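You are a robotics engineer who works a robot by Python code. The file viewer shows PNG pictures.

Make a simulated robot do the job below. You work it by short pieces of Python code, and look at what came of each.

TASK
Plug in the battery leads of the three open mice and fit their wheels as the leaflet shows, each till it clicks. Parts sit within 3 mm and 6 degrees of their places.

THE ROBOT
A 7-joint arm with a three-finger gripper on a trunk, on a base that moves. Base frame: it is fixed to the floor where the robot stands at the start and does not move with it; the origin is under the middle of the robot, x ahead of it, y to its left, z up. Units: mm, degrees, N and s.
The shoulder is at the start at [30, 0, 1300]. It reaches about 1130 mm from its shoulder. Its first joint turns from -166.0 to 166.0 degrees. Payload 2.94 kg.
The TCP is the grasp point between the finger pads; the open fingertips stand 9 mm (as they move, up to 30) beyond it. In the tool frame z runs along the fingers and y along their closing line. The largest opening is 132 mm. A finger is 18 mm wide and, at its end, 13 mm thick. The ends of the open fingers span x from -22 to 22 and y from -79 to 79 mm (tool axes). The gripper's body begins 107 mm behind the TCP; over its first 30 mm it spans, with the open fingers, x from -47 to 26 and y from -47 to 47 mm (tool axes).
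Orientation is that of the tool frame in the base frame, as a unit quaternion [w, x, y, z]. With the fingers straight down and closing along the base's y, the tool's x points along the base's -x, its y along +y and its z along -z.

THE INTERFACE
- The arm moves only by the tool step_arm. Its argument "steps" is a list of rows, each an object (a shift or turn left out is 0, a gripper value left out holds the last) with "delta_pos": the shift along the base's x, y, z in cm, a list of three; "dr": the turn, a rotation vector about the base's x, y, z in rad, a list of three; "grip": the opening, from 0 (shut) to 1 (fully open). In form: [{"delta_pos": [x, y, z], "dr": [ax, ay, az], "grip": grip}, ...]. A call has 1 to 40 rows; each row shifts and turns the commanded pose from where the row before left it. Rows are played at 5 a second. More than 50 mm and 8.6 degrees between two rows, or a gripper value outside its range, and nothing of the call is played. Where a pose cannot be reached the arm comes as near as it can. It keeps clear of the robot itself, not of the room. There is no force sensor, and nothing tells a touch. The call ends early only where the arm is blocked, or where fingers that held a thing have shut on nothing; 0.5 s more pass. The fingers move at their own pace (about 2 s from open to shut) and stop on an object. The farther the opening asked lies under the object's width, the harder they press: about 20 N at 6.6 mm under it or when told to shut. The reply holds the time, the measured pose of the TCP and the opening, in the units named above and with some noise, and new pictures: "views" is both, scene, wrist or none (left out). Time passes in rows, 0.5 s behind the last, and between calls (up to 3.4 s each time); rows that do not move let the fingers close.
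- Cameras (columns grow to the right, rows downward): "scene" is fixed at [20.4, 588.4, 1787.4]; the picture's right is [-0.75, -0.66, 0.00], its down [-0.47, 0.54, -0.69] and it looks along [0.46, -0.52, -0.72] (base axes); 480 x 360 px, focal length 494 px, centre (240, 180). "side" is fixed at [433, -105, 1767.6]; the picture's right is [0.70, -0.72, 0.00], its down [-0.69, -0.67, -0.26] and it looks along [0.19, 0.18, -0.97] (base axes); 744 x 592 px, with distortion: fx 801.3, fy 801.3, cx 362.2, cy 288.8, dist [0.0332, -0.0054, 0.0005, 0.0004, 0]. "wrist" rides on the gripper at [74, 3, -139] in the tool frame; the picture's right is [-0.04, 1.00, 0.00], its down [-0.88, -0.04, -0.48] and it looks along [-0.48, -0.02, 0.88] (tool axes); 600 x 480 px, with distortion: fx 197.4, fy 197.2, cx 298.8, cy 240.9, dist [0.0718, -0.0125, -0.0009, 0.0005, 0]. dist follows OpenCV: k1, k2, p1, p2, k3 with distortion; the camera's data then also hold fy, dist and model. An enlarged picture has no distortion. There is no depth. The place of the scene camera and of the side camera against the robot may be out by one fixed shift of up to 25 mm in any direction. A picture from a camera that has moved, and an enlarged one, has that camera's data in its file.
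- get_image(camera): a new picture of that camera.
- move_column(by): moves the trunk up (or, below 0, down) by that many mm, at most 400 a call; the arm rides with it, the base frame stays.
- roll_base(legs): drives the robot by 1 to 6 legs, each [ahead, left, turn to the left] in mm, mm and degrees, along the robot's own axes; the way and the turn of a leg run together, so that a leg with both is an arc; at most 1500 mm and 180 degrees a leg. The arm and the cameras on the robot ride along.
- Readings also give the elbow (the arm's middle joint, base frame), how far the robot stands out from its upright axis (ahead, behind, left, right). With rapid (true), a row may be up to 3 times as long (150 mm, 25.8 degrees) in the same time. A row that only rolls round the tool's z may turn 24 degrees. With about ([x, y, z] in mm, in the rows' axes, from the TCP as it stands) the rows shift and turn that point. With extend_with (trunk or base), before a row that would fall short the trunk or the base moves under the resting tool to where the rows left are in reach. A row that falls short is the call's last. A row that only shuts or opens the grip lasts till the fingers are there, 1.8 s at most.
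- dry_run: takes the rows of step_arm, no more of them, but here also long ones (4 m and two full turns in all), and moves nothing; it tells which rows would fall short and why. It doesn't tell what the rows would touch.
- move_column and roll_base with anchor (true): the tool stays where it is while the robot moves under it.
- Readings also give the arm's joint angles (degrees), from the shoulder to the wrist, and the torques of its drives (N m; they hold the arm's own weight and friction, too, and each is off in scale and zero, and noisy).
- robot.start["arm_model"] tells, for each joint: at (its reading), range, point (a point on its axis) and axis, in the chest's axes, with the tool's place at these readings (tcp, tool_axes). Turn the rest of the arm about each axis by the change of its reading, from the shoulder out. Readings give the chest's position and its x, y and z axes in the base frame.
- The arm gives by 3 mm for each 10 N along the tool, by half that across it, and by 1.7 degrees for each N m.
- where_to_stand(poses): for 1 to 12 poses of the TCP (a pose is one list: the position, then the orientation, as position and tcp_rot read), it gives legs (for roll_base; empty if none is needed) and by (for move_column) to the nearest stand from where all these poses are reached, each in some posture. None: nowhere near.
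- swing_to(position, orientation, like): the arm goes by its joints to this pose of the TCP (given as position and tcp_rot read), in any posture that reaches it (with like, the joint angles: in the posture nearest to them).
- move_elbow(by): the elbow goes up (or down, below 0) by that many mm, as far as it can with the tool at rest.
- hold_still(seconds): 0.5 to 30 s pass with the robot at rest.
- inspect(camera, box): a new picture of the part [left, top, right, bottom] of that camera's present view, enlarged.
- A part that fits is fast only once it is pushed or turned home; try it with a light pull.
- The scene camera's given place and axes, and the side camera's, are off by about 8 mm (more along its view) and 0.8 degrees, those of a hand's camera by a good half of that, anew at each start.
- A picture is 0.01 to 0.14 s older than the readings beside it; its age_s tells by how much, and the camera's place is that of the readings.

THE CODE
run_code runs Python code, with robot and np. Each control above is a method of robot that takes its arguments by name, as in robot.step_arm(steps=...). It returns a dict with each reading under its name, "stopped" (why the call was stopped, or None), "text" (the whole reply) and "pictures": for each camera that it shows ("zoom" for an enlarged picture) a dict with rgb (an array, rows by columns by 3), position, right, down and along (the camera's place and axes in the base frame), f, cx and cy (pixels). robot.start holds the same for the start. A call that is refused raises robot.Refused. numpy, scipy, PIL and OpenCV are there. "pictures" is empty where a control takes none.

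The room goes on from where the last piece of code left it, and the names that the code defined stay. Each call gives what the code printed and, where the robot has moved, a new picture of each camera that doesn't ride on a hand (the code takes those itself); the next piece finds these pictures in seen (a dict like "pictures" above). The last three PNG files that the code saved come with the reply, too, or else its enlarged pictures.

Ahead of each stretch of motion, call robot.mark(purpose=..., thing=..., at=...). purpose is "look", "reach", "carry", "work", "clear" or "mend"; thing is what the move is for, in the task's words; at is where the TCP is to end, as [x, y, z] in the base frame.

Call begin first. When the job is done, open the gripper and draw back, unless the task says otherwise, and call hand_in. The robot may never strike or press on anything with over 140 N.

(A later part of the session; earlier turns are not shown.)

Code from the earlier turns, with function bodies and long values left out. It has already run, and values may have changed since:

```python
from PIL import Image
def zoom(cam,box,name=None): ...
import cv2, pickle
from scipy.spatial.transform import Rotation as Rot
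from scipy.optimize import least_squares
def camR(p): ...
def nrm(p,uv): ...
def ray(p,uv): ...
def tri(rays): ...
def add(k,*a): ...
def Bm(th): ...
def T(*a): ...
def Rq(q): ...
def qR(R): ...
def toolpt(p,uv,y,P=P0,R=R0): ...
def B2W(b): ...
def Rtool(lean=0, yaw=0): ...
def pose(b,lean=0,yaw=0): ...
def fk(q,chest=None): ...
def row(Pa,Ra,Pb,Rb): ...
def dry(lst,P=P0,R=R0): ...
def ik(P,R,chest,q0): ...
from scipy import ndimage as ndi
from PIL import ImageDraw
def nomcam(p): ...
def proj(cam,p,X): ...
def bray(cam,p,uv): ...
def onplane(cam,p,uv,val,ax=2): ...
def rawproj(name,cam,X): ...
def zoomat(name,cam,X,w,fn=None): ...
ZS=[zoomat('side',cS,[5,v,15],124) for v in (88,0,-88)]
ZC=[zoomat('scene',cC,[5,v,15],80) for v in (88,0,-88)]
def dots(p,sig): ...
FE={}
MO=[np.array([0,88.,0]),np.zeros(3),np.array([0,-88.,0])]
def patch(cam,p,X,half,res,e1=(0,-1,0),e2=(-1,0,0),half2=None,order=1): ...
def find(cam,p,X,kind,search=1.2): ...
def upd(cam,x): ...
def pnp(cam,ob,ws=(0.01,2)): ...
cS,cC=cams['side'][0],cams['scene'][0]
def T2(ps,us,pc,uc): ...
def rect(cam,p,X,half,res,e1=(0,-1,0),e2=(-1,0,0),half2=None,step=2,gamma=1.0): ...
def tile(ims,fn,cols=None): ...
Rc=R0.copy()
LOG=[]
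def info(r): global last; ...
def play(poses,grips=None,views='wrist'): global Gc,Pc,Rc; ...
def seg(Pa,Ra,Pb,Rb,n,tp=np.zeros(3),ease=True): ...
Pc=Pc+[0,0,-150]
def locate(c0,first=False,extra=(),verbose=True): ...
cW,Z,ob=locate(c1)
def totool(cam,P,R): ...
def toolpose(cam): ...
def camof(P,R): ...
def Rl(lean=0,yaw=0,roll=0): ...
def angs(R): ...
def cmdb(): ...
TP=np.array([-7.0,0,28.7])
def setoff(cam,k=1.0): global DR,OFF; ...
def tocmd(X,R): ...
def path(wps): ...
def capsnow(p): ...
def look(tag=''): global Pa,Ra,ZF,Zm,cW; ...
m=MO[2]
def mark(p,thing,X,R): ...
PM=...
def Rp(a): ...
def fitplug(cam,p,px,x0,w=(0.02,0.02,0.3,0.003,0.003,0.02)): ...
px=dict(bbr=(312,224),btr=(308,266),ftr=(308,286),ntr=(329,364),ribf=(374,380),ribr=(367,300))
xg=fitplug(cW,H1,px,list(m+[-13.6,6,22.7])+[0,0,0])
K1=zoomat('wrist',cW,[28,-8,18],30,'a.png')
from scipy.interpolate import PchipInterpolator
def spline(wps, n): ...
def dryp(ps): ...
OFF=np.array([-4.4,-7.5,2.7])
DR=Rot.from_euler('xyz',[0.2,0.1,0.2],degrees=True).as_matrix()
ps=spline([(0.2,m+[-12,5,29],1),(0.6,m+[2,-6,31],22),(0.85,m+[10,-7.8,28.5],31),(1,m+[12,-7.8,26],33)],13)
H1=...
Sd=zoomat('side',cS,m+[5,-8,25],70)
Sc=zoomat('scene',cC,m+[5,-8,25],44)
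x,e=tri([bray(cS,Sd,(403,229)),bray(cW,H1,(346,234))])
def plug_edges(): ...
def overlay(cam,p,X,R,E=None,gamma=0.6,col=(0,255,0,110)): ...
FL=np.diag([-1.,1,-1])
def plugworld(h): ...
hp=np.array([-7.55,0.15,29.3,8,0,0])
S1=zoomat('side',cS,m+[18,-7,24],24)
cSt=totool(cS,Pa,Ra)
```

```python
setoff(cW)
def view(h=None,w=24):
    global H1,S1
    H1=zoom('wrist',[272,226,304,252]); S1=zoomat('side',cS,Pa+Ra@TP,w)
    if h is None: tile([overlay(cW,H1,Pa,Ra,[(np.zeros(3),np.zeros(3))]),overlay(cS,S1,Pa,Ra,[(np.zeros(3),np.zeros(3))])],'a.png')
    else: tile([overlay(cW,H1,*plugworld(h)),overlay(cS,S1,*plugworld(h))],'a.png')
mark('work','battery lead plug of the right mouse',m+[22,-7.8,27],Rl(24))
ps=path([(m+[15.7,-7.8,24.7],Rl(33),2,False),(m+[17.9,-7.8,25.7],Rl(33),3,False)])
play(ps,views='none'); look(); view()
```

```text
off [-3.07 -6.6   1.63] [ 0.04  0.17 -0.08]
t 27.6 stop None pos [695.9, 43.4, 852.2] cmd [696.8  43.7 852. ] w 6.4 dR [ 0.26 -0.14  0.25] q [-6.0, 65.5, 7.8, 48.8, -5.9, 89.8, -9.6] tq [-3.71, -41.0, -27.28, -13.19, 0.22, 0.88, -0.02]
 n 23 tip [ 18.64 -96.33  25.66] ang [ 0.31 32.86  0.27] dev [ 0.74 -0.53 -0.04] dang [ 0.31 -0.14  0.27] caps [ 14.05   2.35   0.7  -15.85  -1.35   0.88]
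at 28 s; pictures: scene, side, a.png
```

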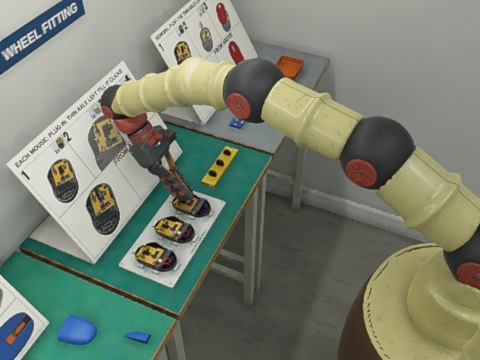

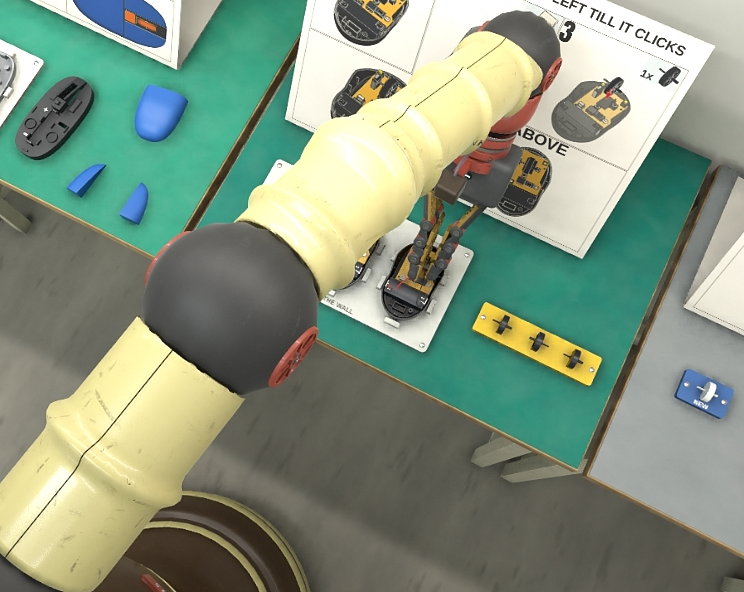

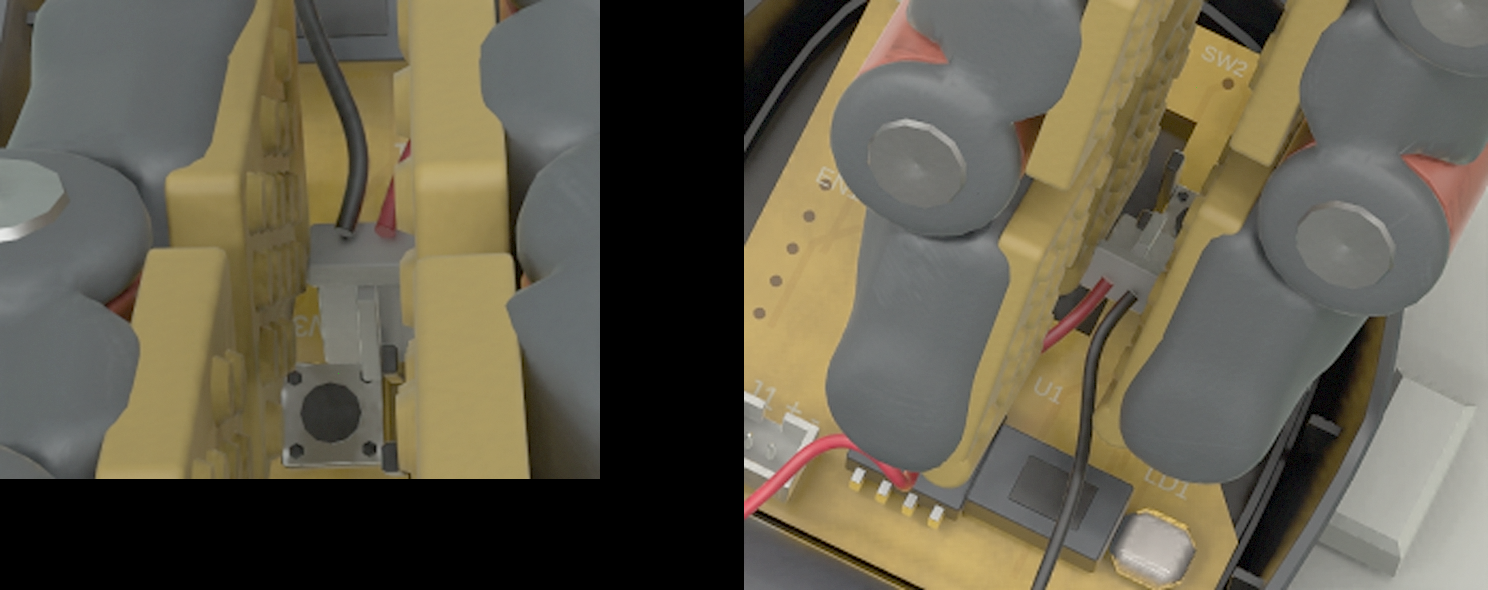

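```python
OFF=np.array([-3.0,-6.9,1.7]); DR=Rot.from_euler('xyz',[0.2,0.1,0.1],degrees=True).as_matrix()
mark('mend','battery lead plug of the right mouse',m+[12,13.1,25.6],Rl(30))
ps=spline([(0.35,m+[13,-6,33],31),(0.7,m+[10,6,35],30),(1,m+[9.5,13.1,33],30)],8)
play(ps,views='none'); look(); view(hp,40)
zoomat('scene',cC,m+[10,10,25],44,'c.png')
```

```text
t 29.7 stop None pos [680.3, 60.3, 860.1] cmd [681.1  61.1 859.7] w 6.4 dR [-0.1   0.24 -0.04] q [-7.2, 59.3, 10.6, 55.3, -4.9, 84.3, -7.8] tq [-3.82, -39.7, -26.18, -12.0, 0.24, 1.06, 0.07]
 n 24 tip [  9.4  -75.79  33.37] ang [ 0.37 30.39 -0.3 ] dev [-0.1  -0.89  0.37] dang [ 0.37  0.39 -0.3 ] caps [ 16.05  -1.25   0.86 -15.85  -1.35   0.82]
at 30 s; pictures: scene, side, a.png, c.png
```

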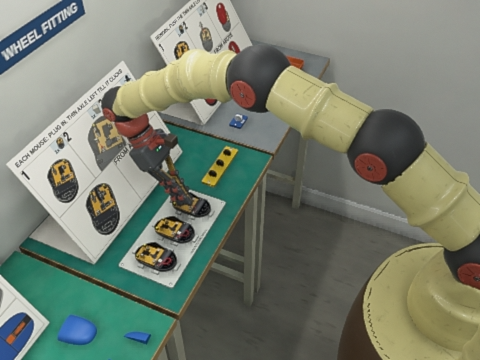

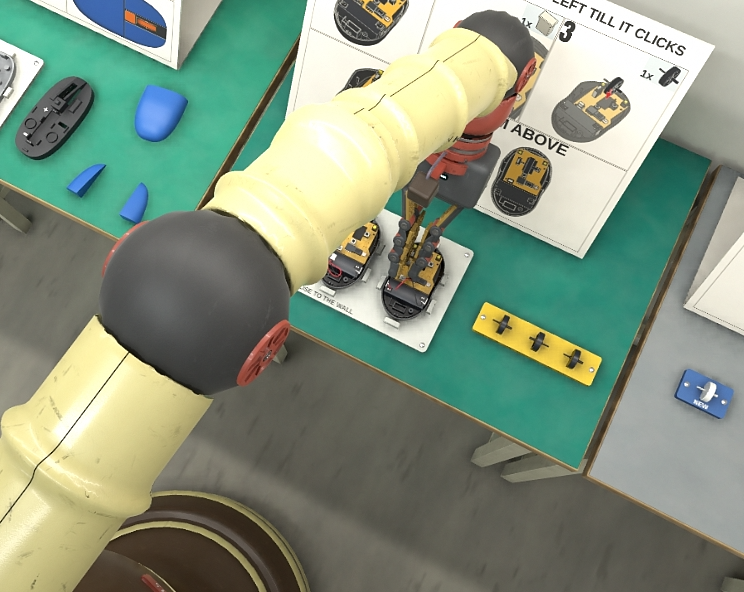

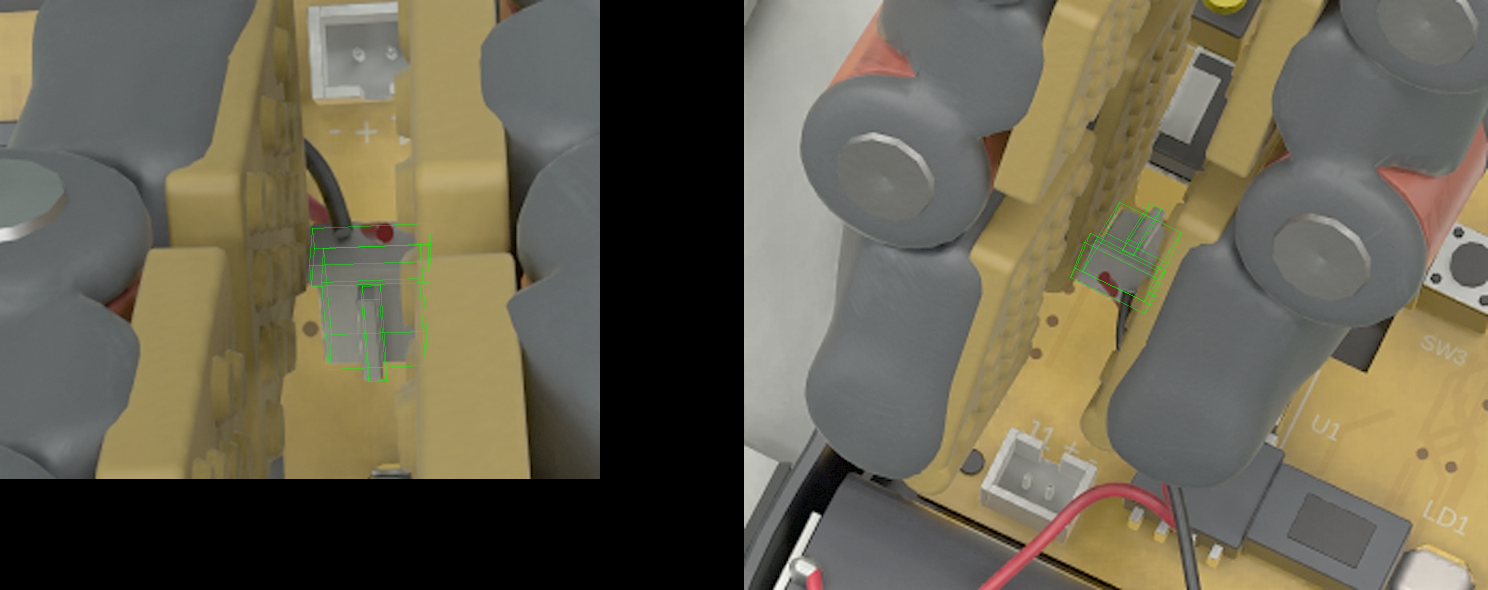

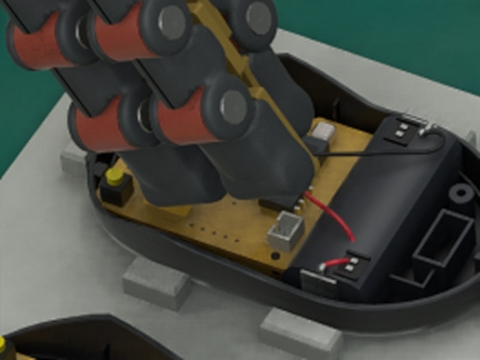

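```python
setoff(cW)
ps=path([(m+[12.5,13.0,25.6],Rl(30),5)])
play(ps,views='none'); look(); view(hp,30)
```

```text
off [-3.1  -7.79  2.07] [ 0.41  0.49 -0.16]
t 30.8 stop None pos [682.0, 61.5, 851.4] cmd [683.6  62.9 852. ] w 6.4 dR [-0.07  0.19  0.08] q [-7.5, 59.9, 10.8, 54.9, -5.2, 83.4, -7.7] tq [-4.08, -39.63, -26.71, -12.68, 0.28, 0.8, -0.03]
 n 24 tip [ 12.46 -74.82  25.75] ang [-0.27 29.9   0.27] dev [-0.04  0.18  0.15] dang [-0.27 -0.1   0.27] caps [ 16.1   -1.15   0.71 -15.95  -1.35   0.86]
at 31 s; pictures: scene, side, a.png
```

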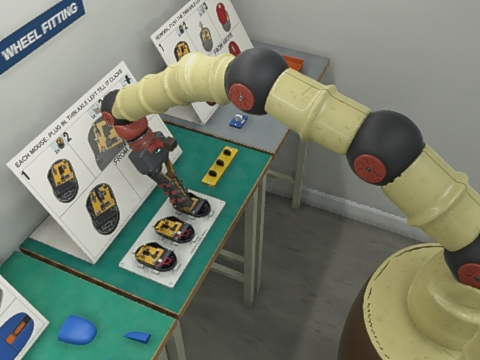

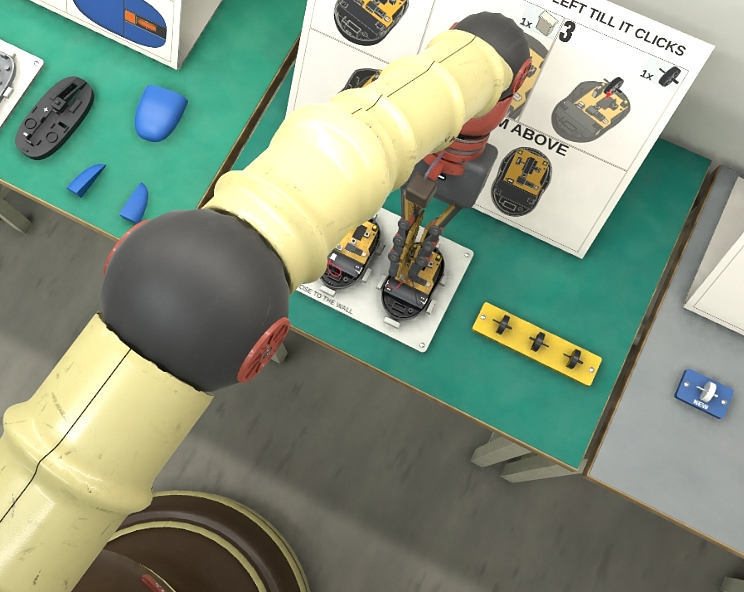

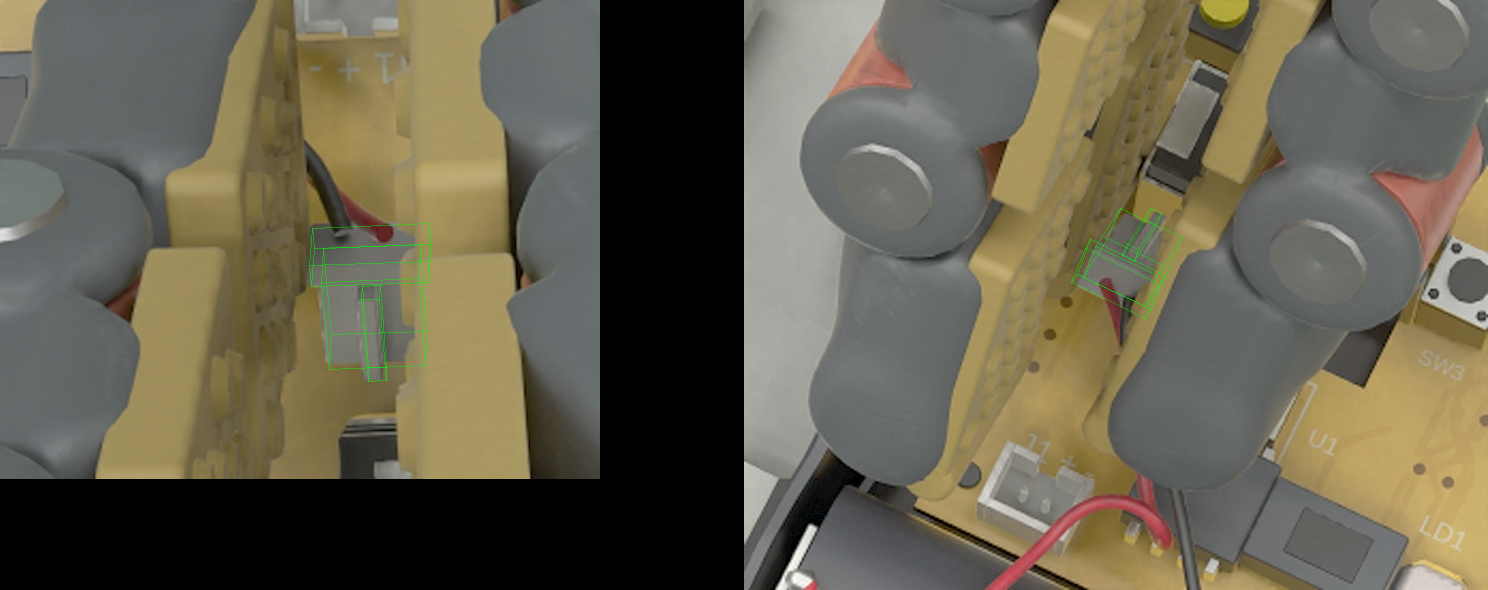

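```python
mark('work','battery lead plug of the right mouse',m+[20,13,27],Rl(24))
ps=path([(m+[14.2,13,25.2],Rl(30),2,False),(m+[16.6,13,26.0],Rl(30),3,False)])
play(ps,views='none'); look(); view(None,30)
```

```text
t 32.0 stop None pos [686.1, 63.6, 851.0] cmd [687.5  64.1 852.4] w 6.4 dR [-0.09  0.29  0.08] q [-7.5, 60.8, 10.3, 53.9, -5.2, 84.2, -7.7] tq [-5.21, -39.93, -27.32, -13.73, 0.42, 0.35, 0.08]
 n 24 tip [ 15.77 -74.76  25.41] ang [-0.25 30.05  0.29] dev [-0.83  0.24 -0.59] dang [-0.25  0.05  0.29] caps [ 16.2   -1.25   0.66 -15.9   -1.35   0.8 ]
at 32 s; pictures: scene, side, a.png
```

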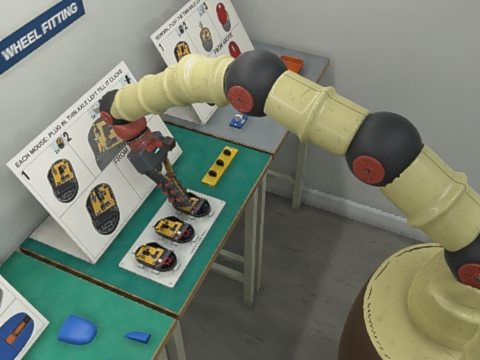

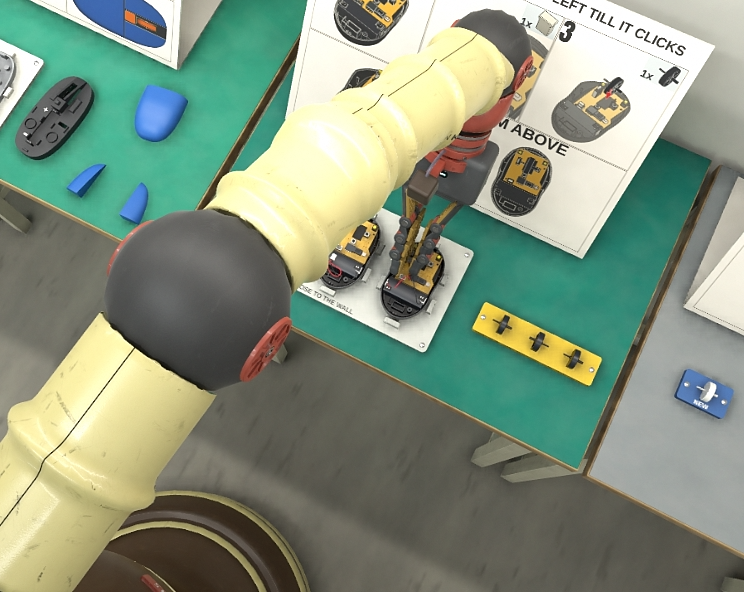

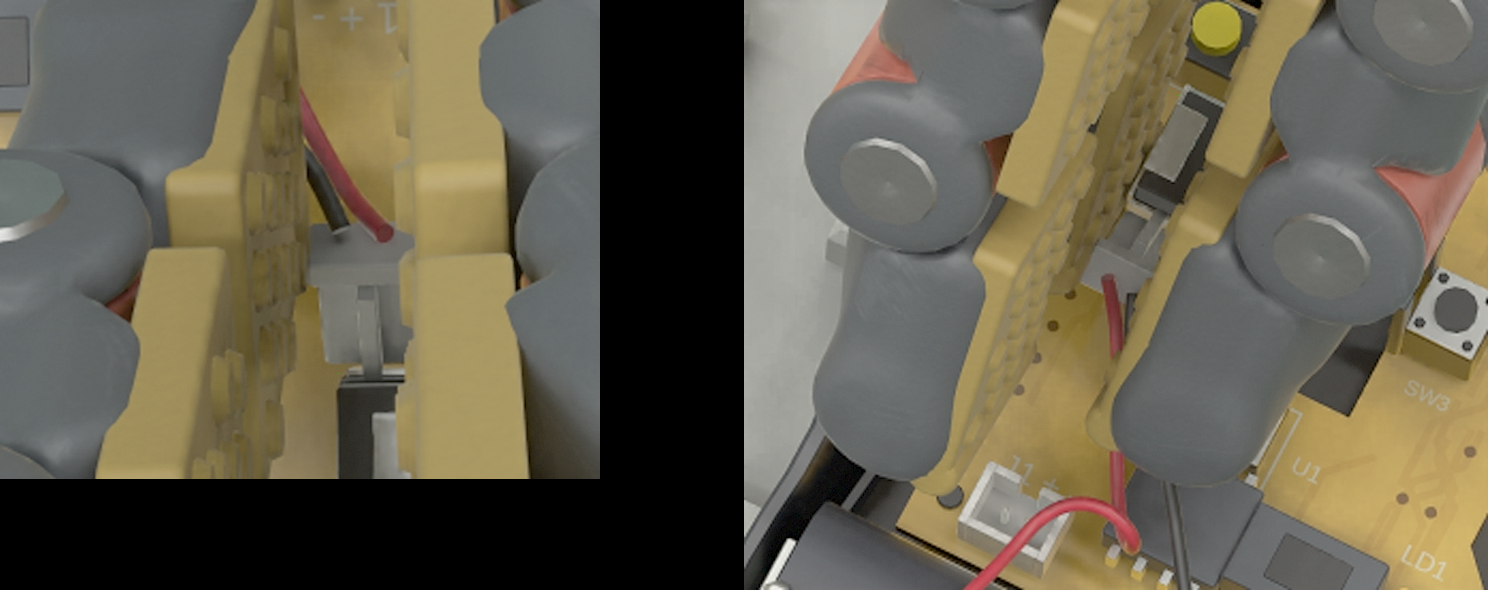

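```python
def box(u0,u1,v0,v1,z0,z1):
    V=[np.array([a,b,c]) for a in (u0,u1) for b in (v0,v1) for c in (z0,z1)]
    return [(V[i],V[j]) for i in range(8) for j in range(i+1,8) if (i^j) in (1,2,4)]
ME=box(22.7,33,10.6,15.3,12.6,24)+box(-5.4,0.1,8.2,15.8,12.6,17.6)
def scene_edges(h):
    X,R=plugworld(h); return [(a+m,b+m) for a,b in ME]+[(X+R@a,X+R@b) for a,b in plug_edges()]
H2=zoom('wrist',[270,232,310,264])
tile([overlay(cW,H2,np.zeros(3),np.eye(3),scene_edges(hp)),overlay(cS,S1,np.zeros(3),np.eye(3),scene_edges(hp))],'a.png')
c,Z_,ob=locate(cW)
for p,X,uv in ob: print(X,(onplane(c,p,uv,X[2])-X)[:2])
X,R=plugworld(hp); print(X-m,X+R@PM['ribf']-m,X+R@PM['ntr']-m)
Image.fromarray(ZF['rgb']).save('b.png')
```

```text
locate 24 0.038 [ 23.92 -63.94 210.4 ] pred [ 23.99 -63.99 210.35]
[  8.  105.   12.6] [0.   0.02]
[ 11.  105.   12.6] [0.   0.02]
[ 14.  105.   12.6] [-0.    0.02]
[ 17.  105.   12.6] [-0.    0.02]
[14.  95.  12.6] [ 0.   -0.01]
[42.  95.  12.6] [-0.   -0.05]
[42.  80.  12.6] [-0.    0.04]
[20.  71.  12.6] [-0.04 -0.08]
[14.  74.  12.6] [ 0.   -0.09]
[14.  71.5 12.6] [ 0.   -0.09]
[ 40.   104.    20.45] [-0.01  0.03]
[40.   72.   20.45] [0.04 0.  ]
[ 8.  17.  12.6] [0.01 0.05]
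[11.  17.  12.6] [0.01 0.05]
[14.  17.  12.6] [0.01 0.05]
[17.  17.  12.6] [0.01 0.05]
[14.   7.  12.6] [0.01 0.01]
[42.   7.  12.6] [0.01 0.01]
[42.  -8.  12.6] [-0.03 -0.03]
[ 20.  -17.   12.6] [-0.03 -0.03]
[ 14.  -14.   12.6] [ 0.01 -0.03]
[ 14.  -16.5  12.6] [ 0.01 -0.03]
[40.   16.   20.45] [0.   0.02]
[ 40.   -16.    20.45] [0.01 0.02]
[15.94 13.39 24.61] [24.56 13.42 23.46] [23.83 10.72 22.52]
at 32 s; pictures: a.png, b.png
```

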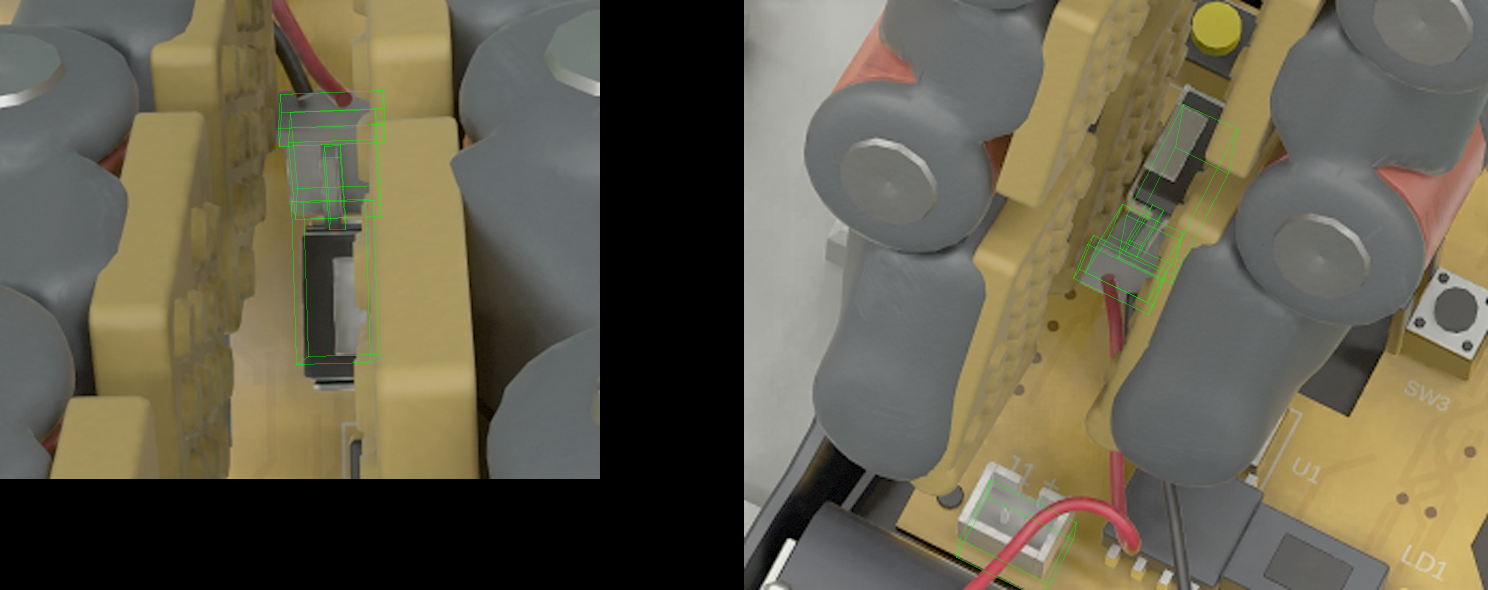

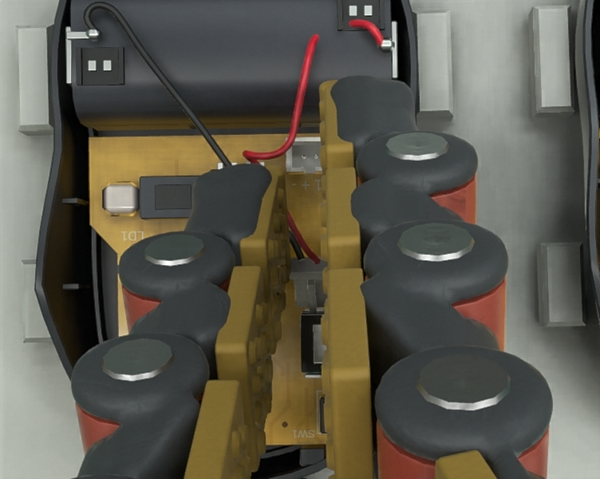

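```python
MP=[(MO[i].copy(),np.eye(3)) for i in range(3)]
def fitmouse(i,x0=None,views=None,verbose=True):
    views=views or [(cS,zoomat('side',cS,MO[i]+[20,0,15],100)),(cC,zoomat('scene',cC,MO[i]+[20,0,15],70)),(cW,Zm[i])]
    x=np.r_[MP[i][0]-MO[i],Rot.from_matrix(MP[i][1]).as_rotvec()] if x0 is None else np.array(x0,float)
    Tf=lambda x,X: MO[i]+x[:3]+Rot.from_rotvec(x[3:]).apply(X)
    for it,sr in enumerate((1.4,0.8,0.5)):
        ob=[]
        for j,(c,p) in enumerate(views):
            for k,(X,kind) in FE.items():
                uv=find(c,p,Tf(x,X),kind,sr*(2 if kind=='yel' else 1))
                if uv is not None: ob.append((c,p,X,uv,j))
        f=lambda y: np.r_[np.concatenate([(proj(c,p,Tf(y,X))[0]-uv)/p['f']*np.linalg.norm(X+MO[i]-c[0]) for c,p,X,uv,j in ob]),y[:3]*0.01,y[3:]*0.5]
        s=least_squares(f,x,loss='soft_l1',f_scale=0.1,x_scale=[1,1,1,.02,.02,.02]);x=s.x
    MP[i]=(MO[i]+x[:3],Rot.from_rotvec(x[3:]).as_matrix())
    if verbose: print('mouse',i,np.bincount([o[4] for o in ob]),'shift',x[:3],'rot',np.degrees(x[3:]),'rms',np.sqrt(np.mean(s.fun[:-6]**2)).round(3),'enc',Tf(x,[22.7,13,23.5])-MO[i],'sock',Tf(x,[-2.65,12,17.6])-MO[i])
    return x
fitmouse(2,[0.9,0.4,0.3,0,0,0])
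Sd=zoomat('side',cS,[5,-88,15],124); Sc=zoomat('scene',cC,[5,-88,15],80)
tile([ZS[2]['rgb'],Sd['rgb']],'a.png'); tile([ZC[2]['rgb'],Sc['rgb']],'b.png')
```

```text
mouse 2 [7 4 1] shift [0.7  0.56 0.74] rot [-0.62  1.15 -0.67] rms 0.032 enc [24.02 13.54 23.64] sock [-1.46 12.77 18.26]
at 32 s; pictures: a.png, b.png
```

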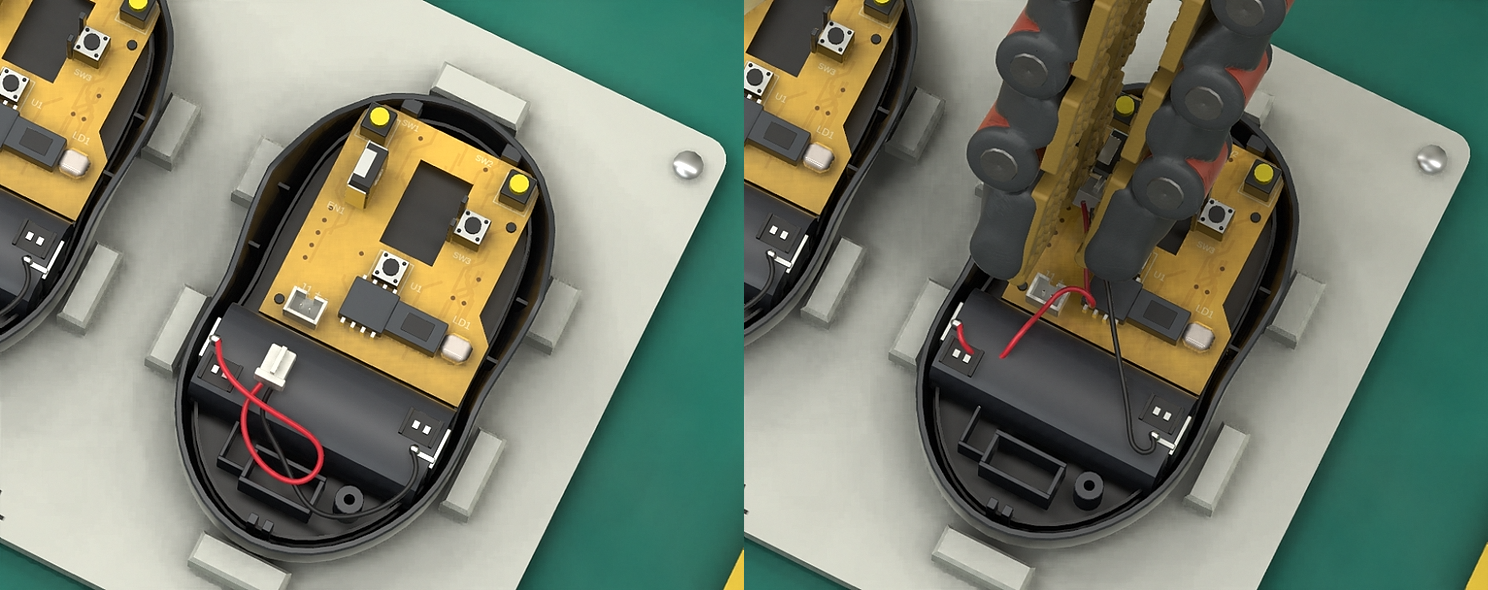

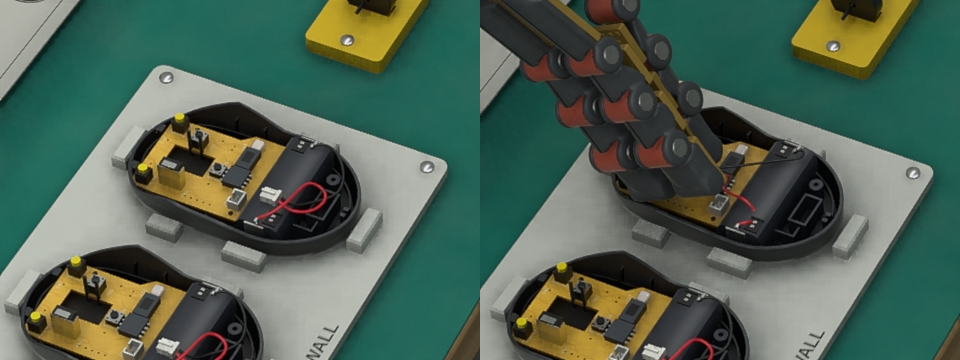

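```python
mark('carry','battery lead plug of the right mouse',m+[-7.5,12.4,25],Rl(30))
ps=spline([(0.3,m+[11,13,26],30),(0.7,m+[-2,12.6,28],30),(1,m+[-7.5,12.4,25.5],30)],8)
play(ps,views='none'); look(); fitmouse(2,[0.6,0.3,0,0,0,0])
def scene_edges(h,i=2):
    X,R=plugworld(h); Pm,Rm=MP[i]; return [(Rm@a+Pm,Rm@b+Pm) for a,b in ME]+[(X+R@a,X+R@b) for a,b in plug_edges()]
view(hp,24)
X,R=plugworld(hp); print(X-m,X+R@[7.5,0,0]-m)
```

```text
t 34.0 stop None pos [664.0, 56.1, 851.9] cmd [664.7  56.4 851.9] w 6.4 dR [ 0.1  -0.01  0.17] q [-7.1, 56.1, 12.9, 59.5, -5.3, 80.1, -7.8] tq [-3.73, -38.47, -26.79, -12.54, 0.24, 1.01, -0.04]
 n 23 tip [ -7.11 -75.9   25.52] ang [-0.13 29.58  0.27] dev [ 0.39 -0.3   0.02] dang [-0.13 -0.42  0.27] caps [ 16.05  -1.25   0.83 -15.95  -1.35   0.82]
mouse 2 [5 1 1] shift [-0.8  -0.07 -0.28] rot [ 0.78 -0.18  1.72] rms 0.031 enc [21.44 13.28 23.47] sock [-3.86 11.61 17.47]
[-6.93 12.25 24.73] [-0.98 12.28 20.15]
at 34 s; pictures: scene, side, a.png
```

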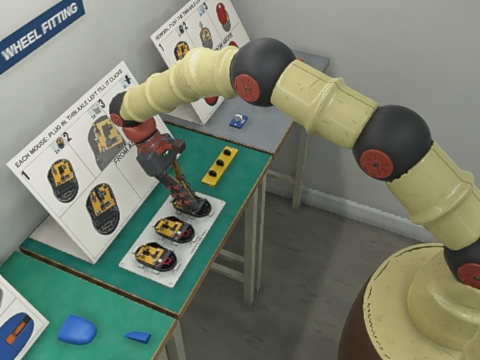

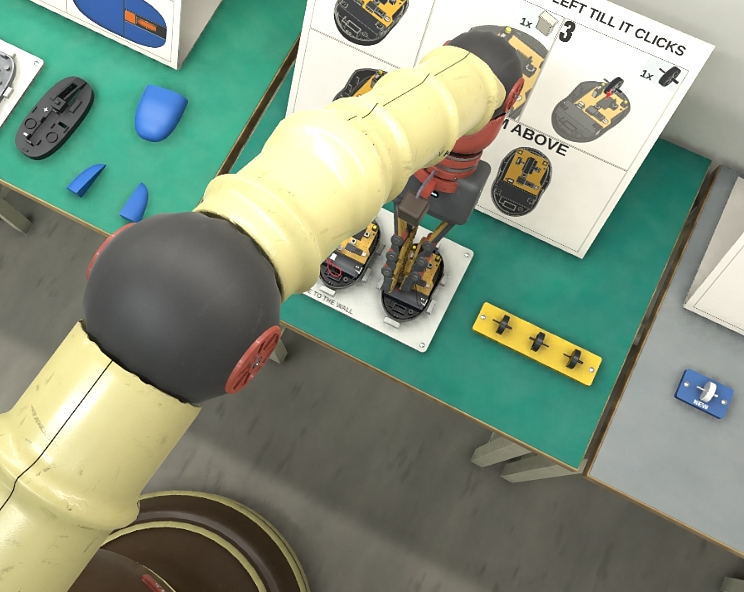

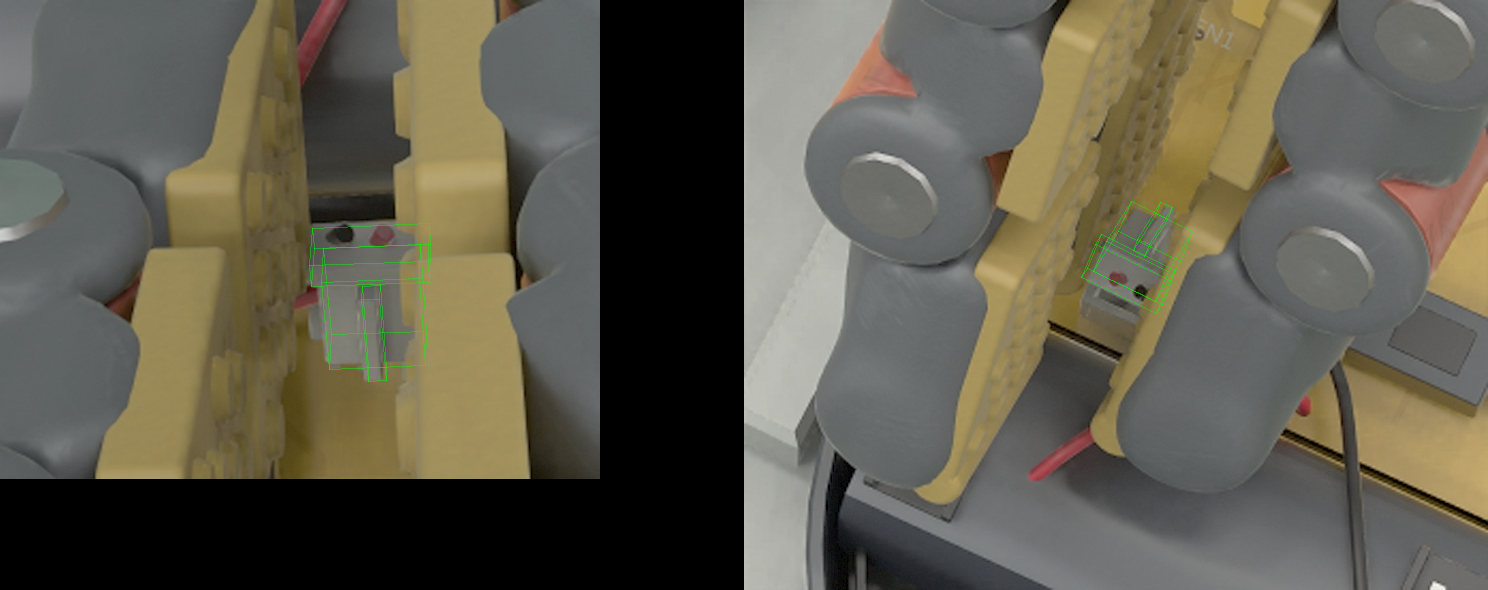

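```python
def find(cam,p,X,kind,search=1.2):
    r={'via':0.5,'yel':1.75,'pin':1.15,'btn':1.75,'dd':1.9}[kind]; res=0.04; th_=r+(0.6 if kind!='btn' else 0.5)
    im,G,ok=patch(cam,p,X,th_+search,res)
    if not ok: return None
    im=im.astype(np.float32)
    a=np.arange(-round(th_/res),round(th_/res)+1)*res; xx,yy=np.meshgrid(a,a)
    Tm=(np.hypot(xx,yy)<r) if kind!='dd' else ((abs(abs(xx)-1.2)<0.62)&(abs(yy)<0.8))
    Tm=ndi.gaussian_filter(Tm.astype(np.float32),3)
    g=np.clip(im[...,1]-im[...,2],0,None)**3 if kind=='yel' else (im[...,1] if kind=='dd' else -im[...,1])
    s=cv2.matchTemplate(np.ascontiguousarray(g/(np.abs(g).max()+1e-6)),Tm,cv2.TM_CCOEFF_NORMED)
    y,x=np.unravel_index(s.argmax(),s.shape)
    if s.max()<0.8 or min(x,y)==0 or max(x,y)==s.shape[0]-1: return None
    h=len(a)//2; c=im[y+h,x+h]
    if kind in('via','yel') and c[0]-c[2]<15: return None
    return proj(cam,p,G[y+h,x+h])[0]
cw0,Z0=LOG[0]['cam'],LOG[0]['Z']
new={'p1':([-2.6,17.6,13.4],'pin'),'p2':([33,-19.5,13.4],'pin'),'b3':([28,-11.4,19.4],'btn'),'b4':([13,-0.1,17.1],'btn'),'dR':([-16.7,-21,23.4],'dd'),'dL':([-24.6,21,23.4],'dd')}
for k,(X,kind) in new.items():
    X=np.array(X,float); rs=[]
    for c,Zz in ((cS,ZS),(cC,ZC),(cw0,Z0)):
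        for i in range(2):
            uv=find(c,Zz[i],X+MO[i],kind,1.5)
            if uv is not None: o,d=bray(c,Zz[i],uv); rs.append((o-MO[i],d))
    if len(rs)>2:
        x,e=tri(rs); print(k,len(rs),x,np.round(e,2)); FE[k]=[x,kind]
    else: print(k,len(rs))
fitmouse(2)
Sd=zoomat('side',cS,[5,-88,15],90)
Pm,Rm=MP[2]
overlay(cS,Sd,Pm,Rm,ME+[e for X,k in FE.values() for e in ((X-[1,0,0],X+[1,0,0]),(X-[0,1,0],X+[0,1,0]))],col=(0,255,0,200)).save('a.png')
zoomat('scene',cC,m+[0,10,20],44,'c.png')
```

```text
p1 3 [-2.6  17.79 12.89] [0.1  0.03 0.08]
p2 5 [ 32.96 -18.25  13.  ] [0.01 0.05 0.1  0.06 0.06]
b3 0
b4 2
dR 6 [-16.57 -20.8   23.43] [0.06 0.07 0.1  0.06 0.02 0.03]
dL 3 [-24.67  20.7   23.42] [0.03 0.03 0.04]
mouse 2 [7 4 3] shift [-0.81 -0.11 -0.18] rot [ 0.1  -0.14  1.46] rms 0.049 enc [21.5  13.42 23.4 ] sock [-3.8  11.79 17.44]
at 34 s; pictures: a.png, c.png
```

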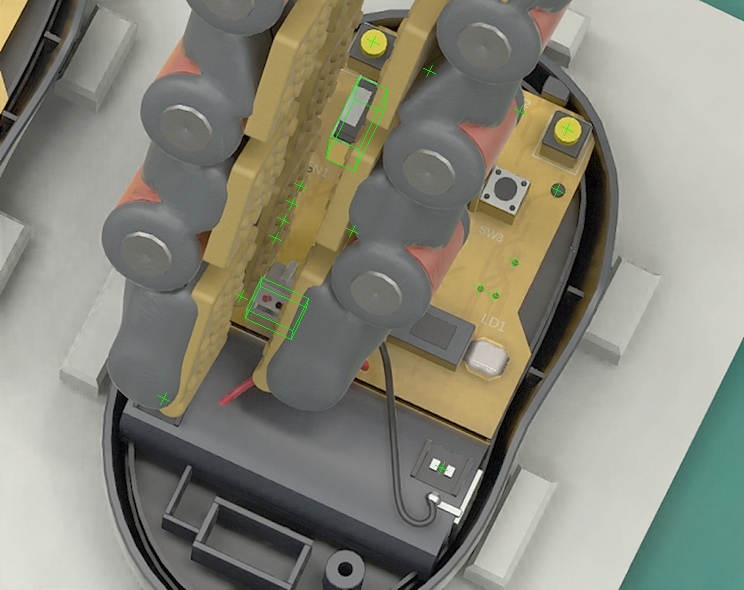

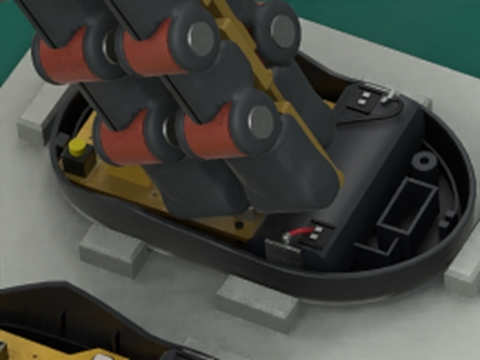

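```python
setoff(cW)
def locate(c0,first=False,extra=(),verbose=True):
    c=c0; Z=[zoomat('wrist',c,MO[i]+[15,0,15],100) for i in range(3)]
    for it in range(4):
        ob=list(extra)
        for i in range(3):
            if i==ACT: continue
            for k,(X,kind) in FE.items():
                if it==0 and kind!='yel': continue
                if kind=='pin': continue
                Xw=MP[i][0]+MP[i][1]@X
                uv=find(c,Z[i],Xw,kind,5 if it==0 else (1.3 if it==1 else 0.6))
                if uv is not None: ob.append((Z[i],Xw,uv))
        c,e=pnp(c,ob,(0.03,30) if it==0 else (0.003,1))
    if verbose or e>0.07: print('locate',len(ob),round(e,3),c[0],'pred',c0[0])
    return c,Z,ob
ACT=2
def rel(h):
    X,R=plugworld(h); Pm,Rm=MP[ACT]
    g=lambda y: Rm.T@(X+R@np.array(y)-Pm)
    print('in mouse: nose low',g([7.5,0,0]),'nose top',g([7.5,0,3.2]),'back low',g([0,0,0]),'TP',Rm.T@(Pa+Ra@TP-Pm))
mark('work','battery lead plug of the right mouse',m+[-3,12,23],Rl(24))
play(path([(m+[-8.9,11.7,22.0],Rl(30),4)]),views='none'); look(); fitmouse(2); view(hp,24); rel(hp)
```

```text
off [-2.71 -8.09  2.09] [0.42 0.07 0.08]
t 35.0 stop None pos [662.2, 54.4, 849.0] cmd [663.3  55.6 848.3] w 6.4 dR [-0.13  0.13  0.25] q [-7.2, 56.4, 13.0, 59.4, -5.5, 80.3, -7.5] tq [-3.31, -38.86, -25.57, -11.02, 0.19, 0.8, 0.0]
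 n 25 tip [ -9.3  -75.24  22.09] ang [-0.4  30.06  0.27] dev [-0.4   1.06  0.09] dang [-0.4   0.06  0.27] caps [ 16.05  -1.25   0.84 -16.    -1.35   0.82]
mouse 2 [7 4 3] shift [-0.86  0.34 -0.15] rot [ 0.05 -0.09  1.69] rms 0.043 enc [21.41 13.99 23.39] sock [-3.89 12.24 17.45]
in mouse: nose low [-1.97 12.64 16.82] nose top [ 0.01 12.61 19.33] back low [-7.86 12.82 21.45] TP [-8.04 12.68 22.24]
at 35 s; pictures: scene, side, a.png
```

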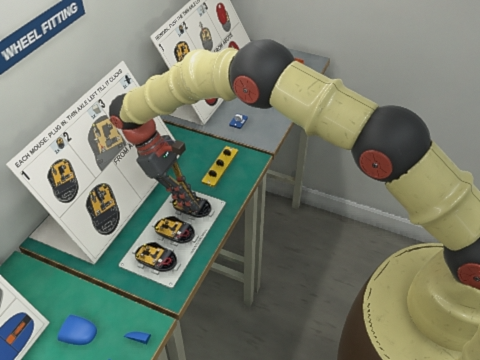

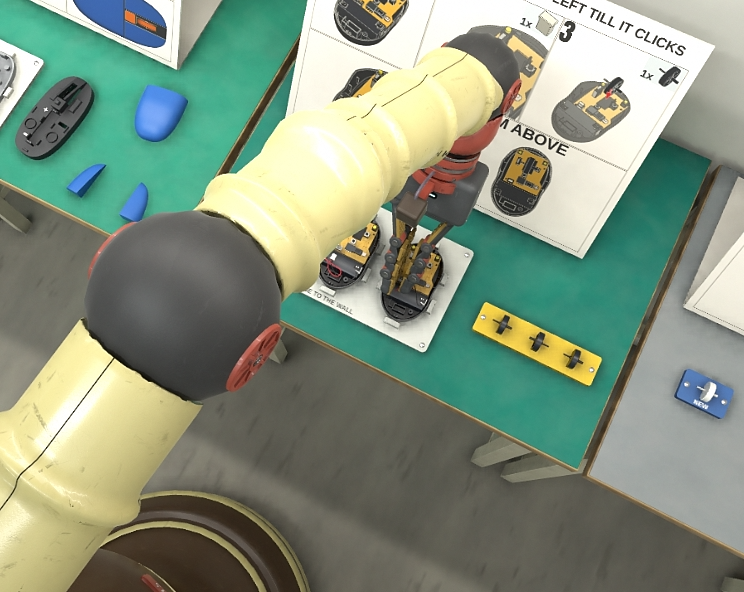

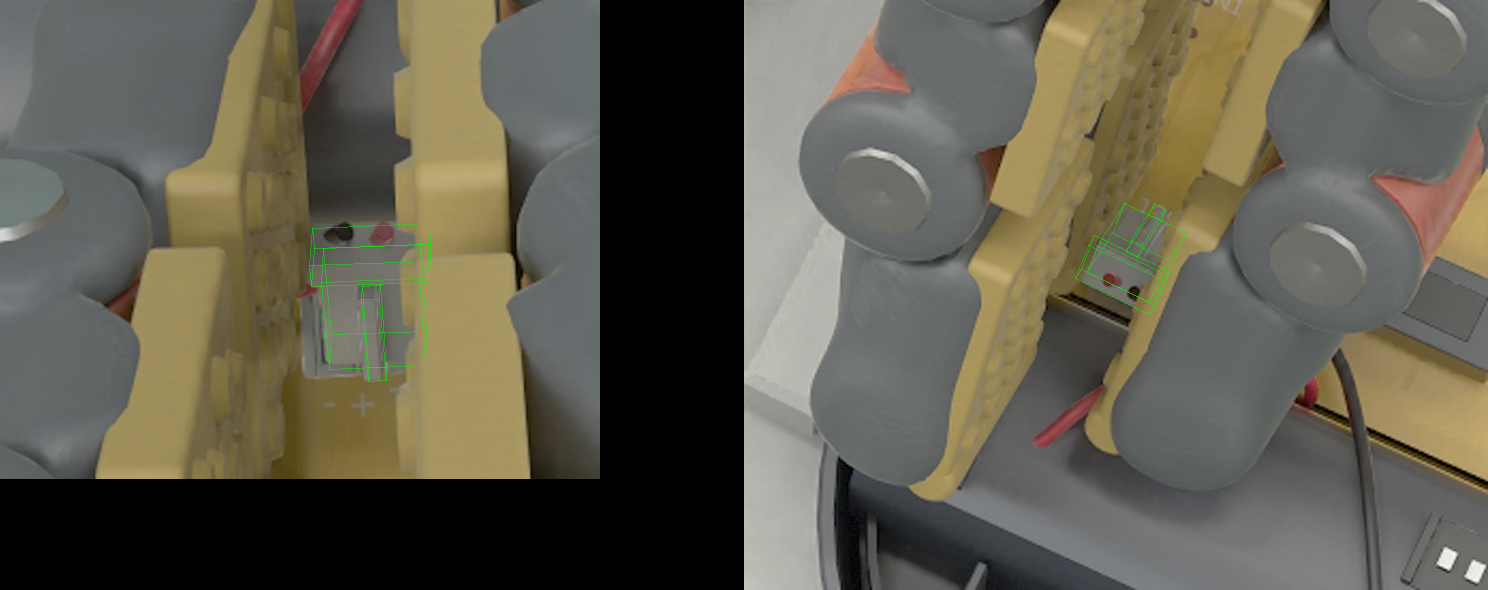

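```python
hp=np.array([-7.45,0.0,29.3,8,0,0])
play(path([(m+[-4.7,11.6,21.9],Rl(30),4)]),views='none'); look(); fitmouse(2,[0.3,0.3,0,0,0,0.0]); view(hp,24); rel(hp)
```

```text
t 36.1 stop None pos [666.4, 55.5, 849.3] cmd [667.3  56.7 848.2] w 6.4 dR [-0.2   0.01  0.39] q [-7.2, 57.2, 12.6, 58.5, -5.5, 81.0, -7.6] tq [-4.19, -37.92, -25.77, -12.61, 0.37, 0.78, 0.07]
 n 25 tip [ -5.5  -75.72  22.48] ang [-0.39 30.1   0.28] dev [-0.8   0.68  0.58] dang [-0.39  0.1   0.28] caps [ 16.05  -1.25   0.81 -15.95  -1.35   0.82]
mouse 2 [7 4 3] shift [ 0.83  0.33 -0.1 ] rot [ 0.03 -0.15  1.07] rms 0.041 enc [23.22 13.74 23.46] sock [-2.09 12.27 17.5 ]
in mouse: nose low [-0.07 11.96 17.21] nose top [ 1.91 11.95 19.72] back low [-5.96 12.07 21.85] TP [-6.04 12.07 22.59]
at 36 s; pictures: scene, side, a.png
```

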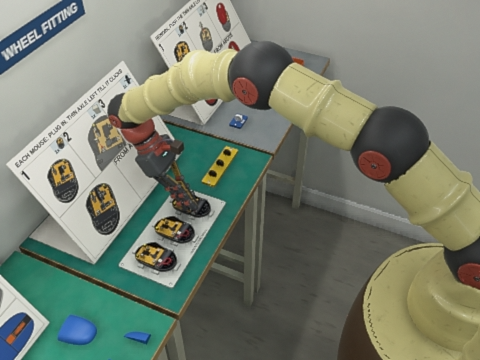

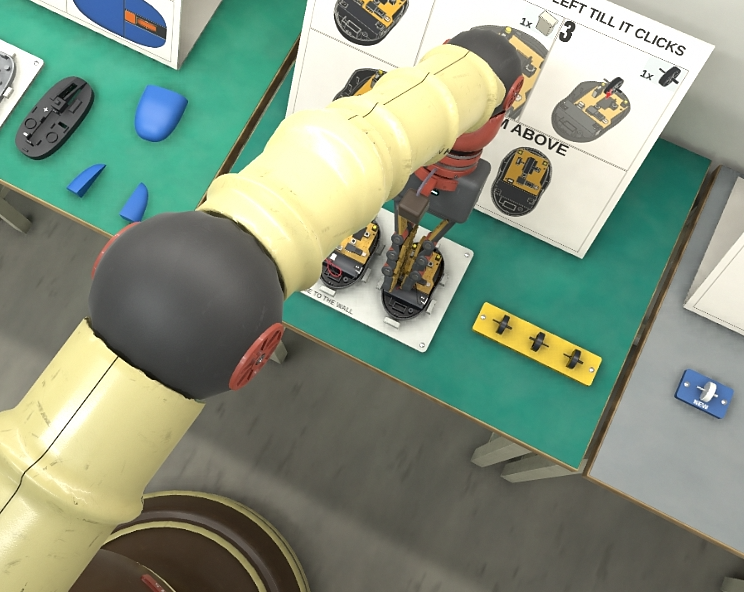

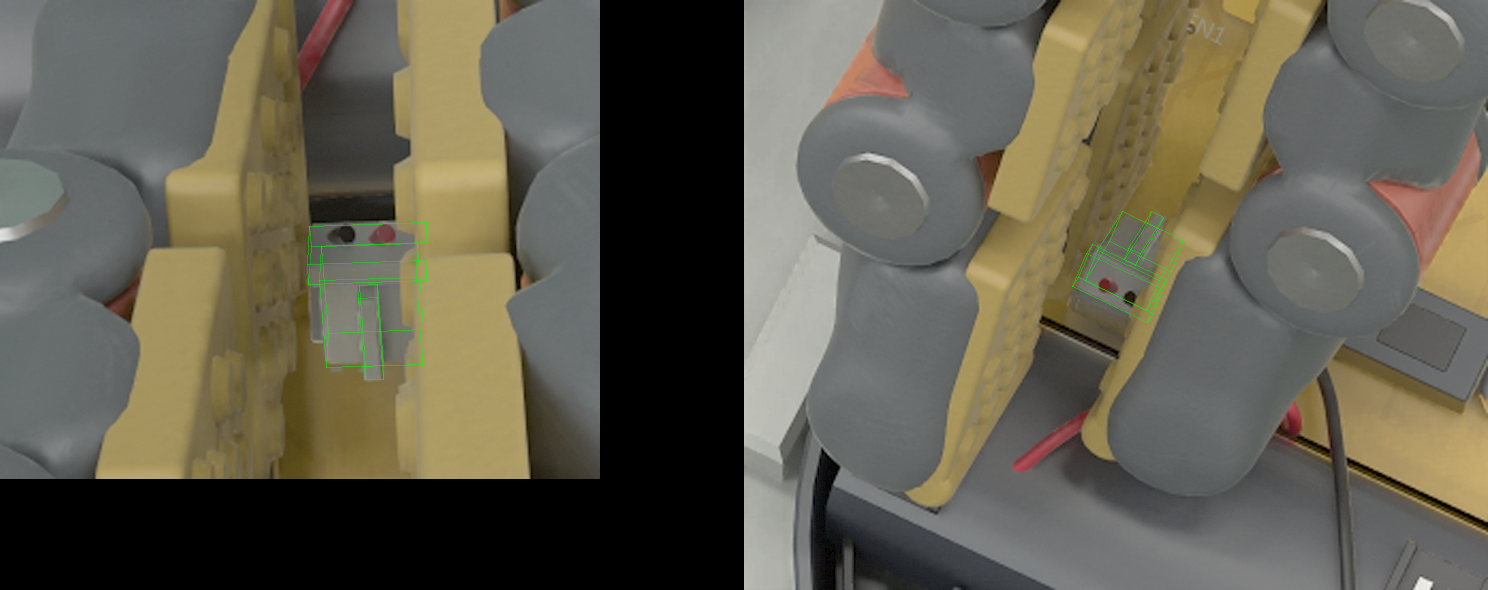

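```python
Hprev=H1
play(path([(m+[-7.3,11.6,21.9],Rl(30),2,False),(m+[-6.0,11.6,20.9],Rl(30),2,False)]),views='none'); look(); fitmouse(2); view(hp,24); rel(hp)
def hz(fn='b.png',h=None,g=0.6):
    global HZ,SZ
    HZ=zoom('wrist',[284,235,299,247]); SZ=zoomat('side',cS,Pa+Ra@(TP+[-2,0,1]),12)
    def st(p):
        a=p['rgb'].astype(float); lo,hi=np.percentile(a,[1,99]); q=dict(p); q['rgb']=np.clip((a-lo)/(hi-lo)*255,0,255).astype(np.uint8); return q
    E=None if h is not None else [(np.zeros(3),np.zeros(3))]
    XR=plugworld(h) if h is not None else (Pa,Ra)
    tile([overlay(cW,st(HZ),*XR,E,gamma=0.9),overlay(cS,st(SZ),*XR,E,gamma=0.9)],fn)
hz()
zoomat('scene',cC,m+[0,15,20],30,'c.png')
```

```text
t 37.1 stop None pos [665.2, 55.8, 847.5] cmd [666.1  56.3 847.2] w 6.4 dR [-0.2   0.01  0.39] q [-7.2, 57.0, 12.7, 58.7, -5.5, 80.8, -7.6] tq [-4.19, -37.74, -26.11, -11.76, 0.23, 0.63, 0.04]
 n 25 tip [ -6.41 -75.91  21.47] ang [-0.39 30.12  0.29] dev [-0.41  0.49  0.57] dang [-0.39  0.12  0.29] caps [ 16.05  -1.25   0.82 -15.95  -1.35   0.82]
mouse 2 [7 4 3] shift [ 0.85 -0.09 -0.15] rot [ 0.12 -0.17  0.97] rms 0.034 enc [23.26 13.25 23.45] sock [-2.05 11.83 17.47]
in mouse: nose low [-1.02 12.23 16.22] nose top [ 0.97 12.22 18.73] back low [-6.9  12.33 20.87] TP [-6.99 12.34 21.61]
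at 37 s; pictures: scene, side, a.png, b.png, c.png
```

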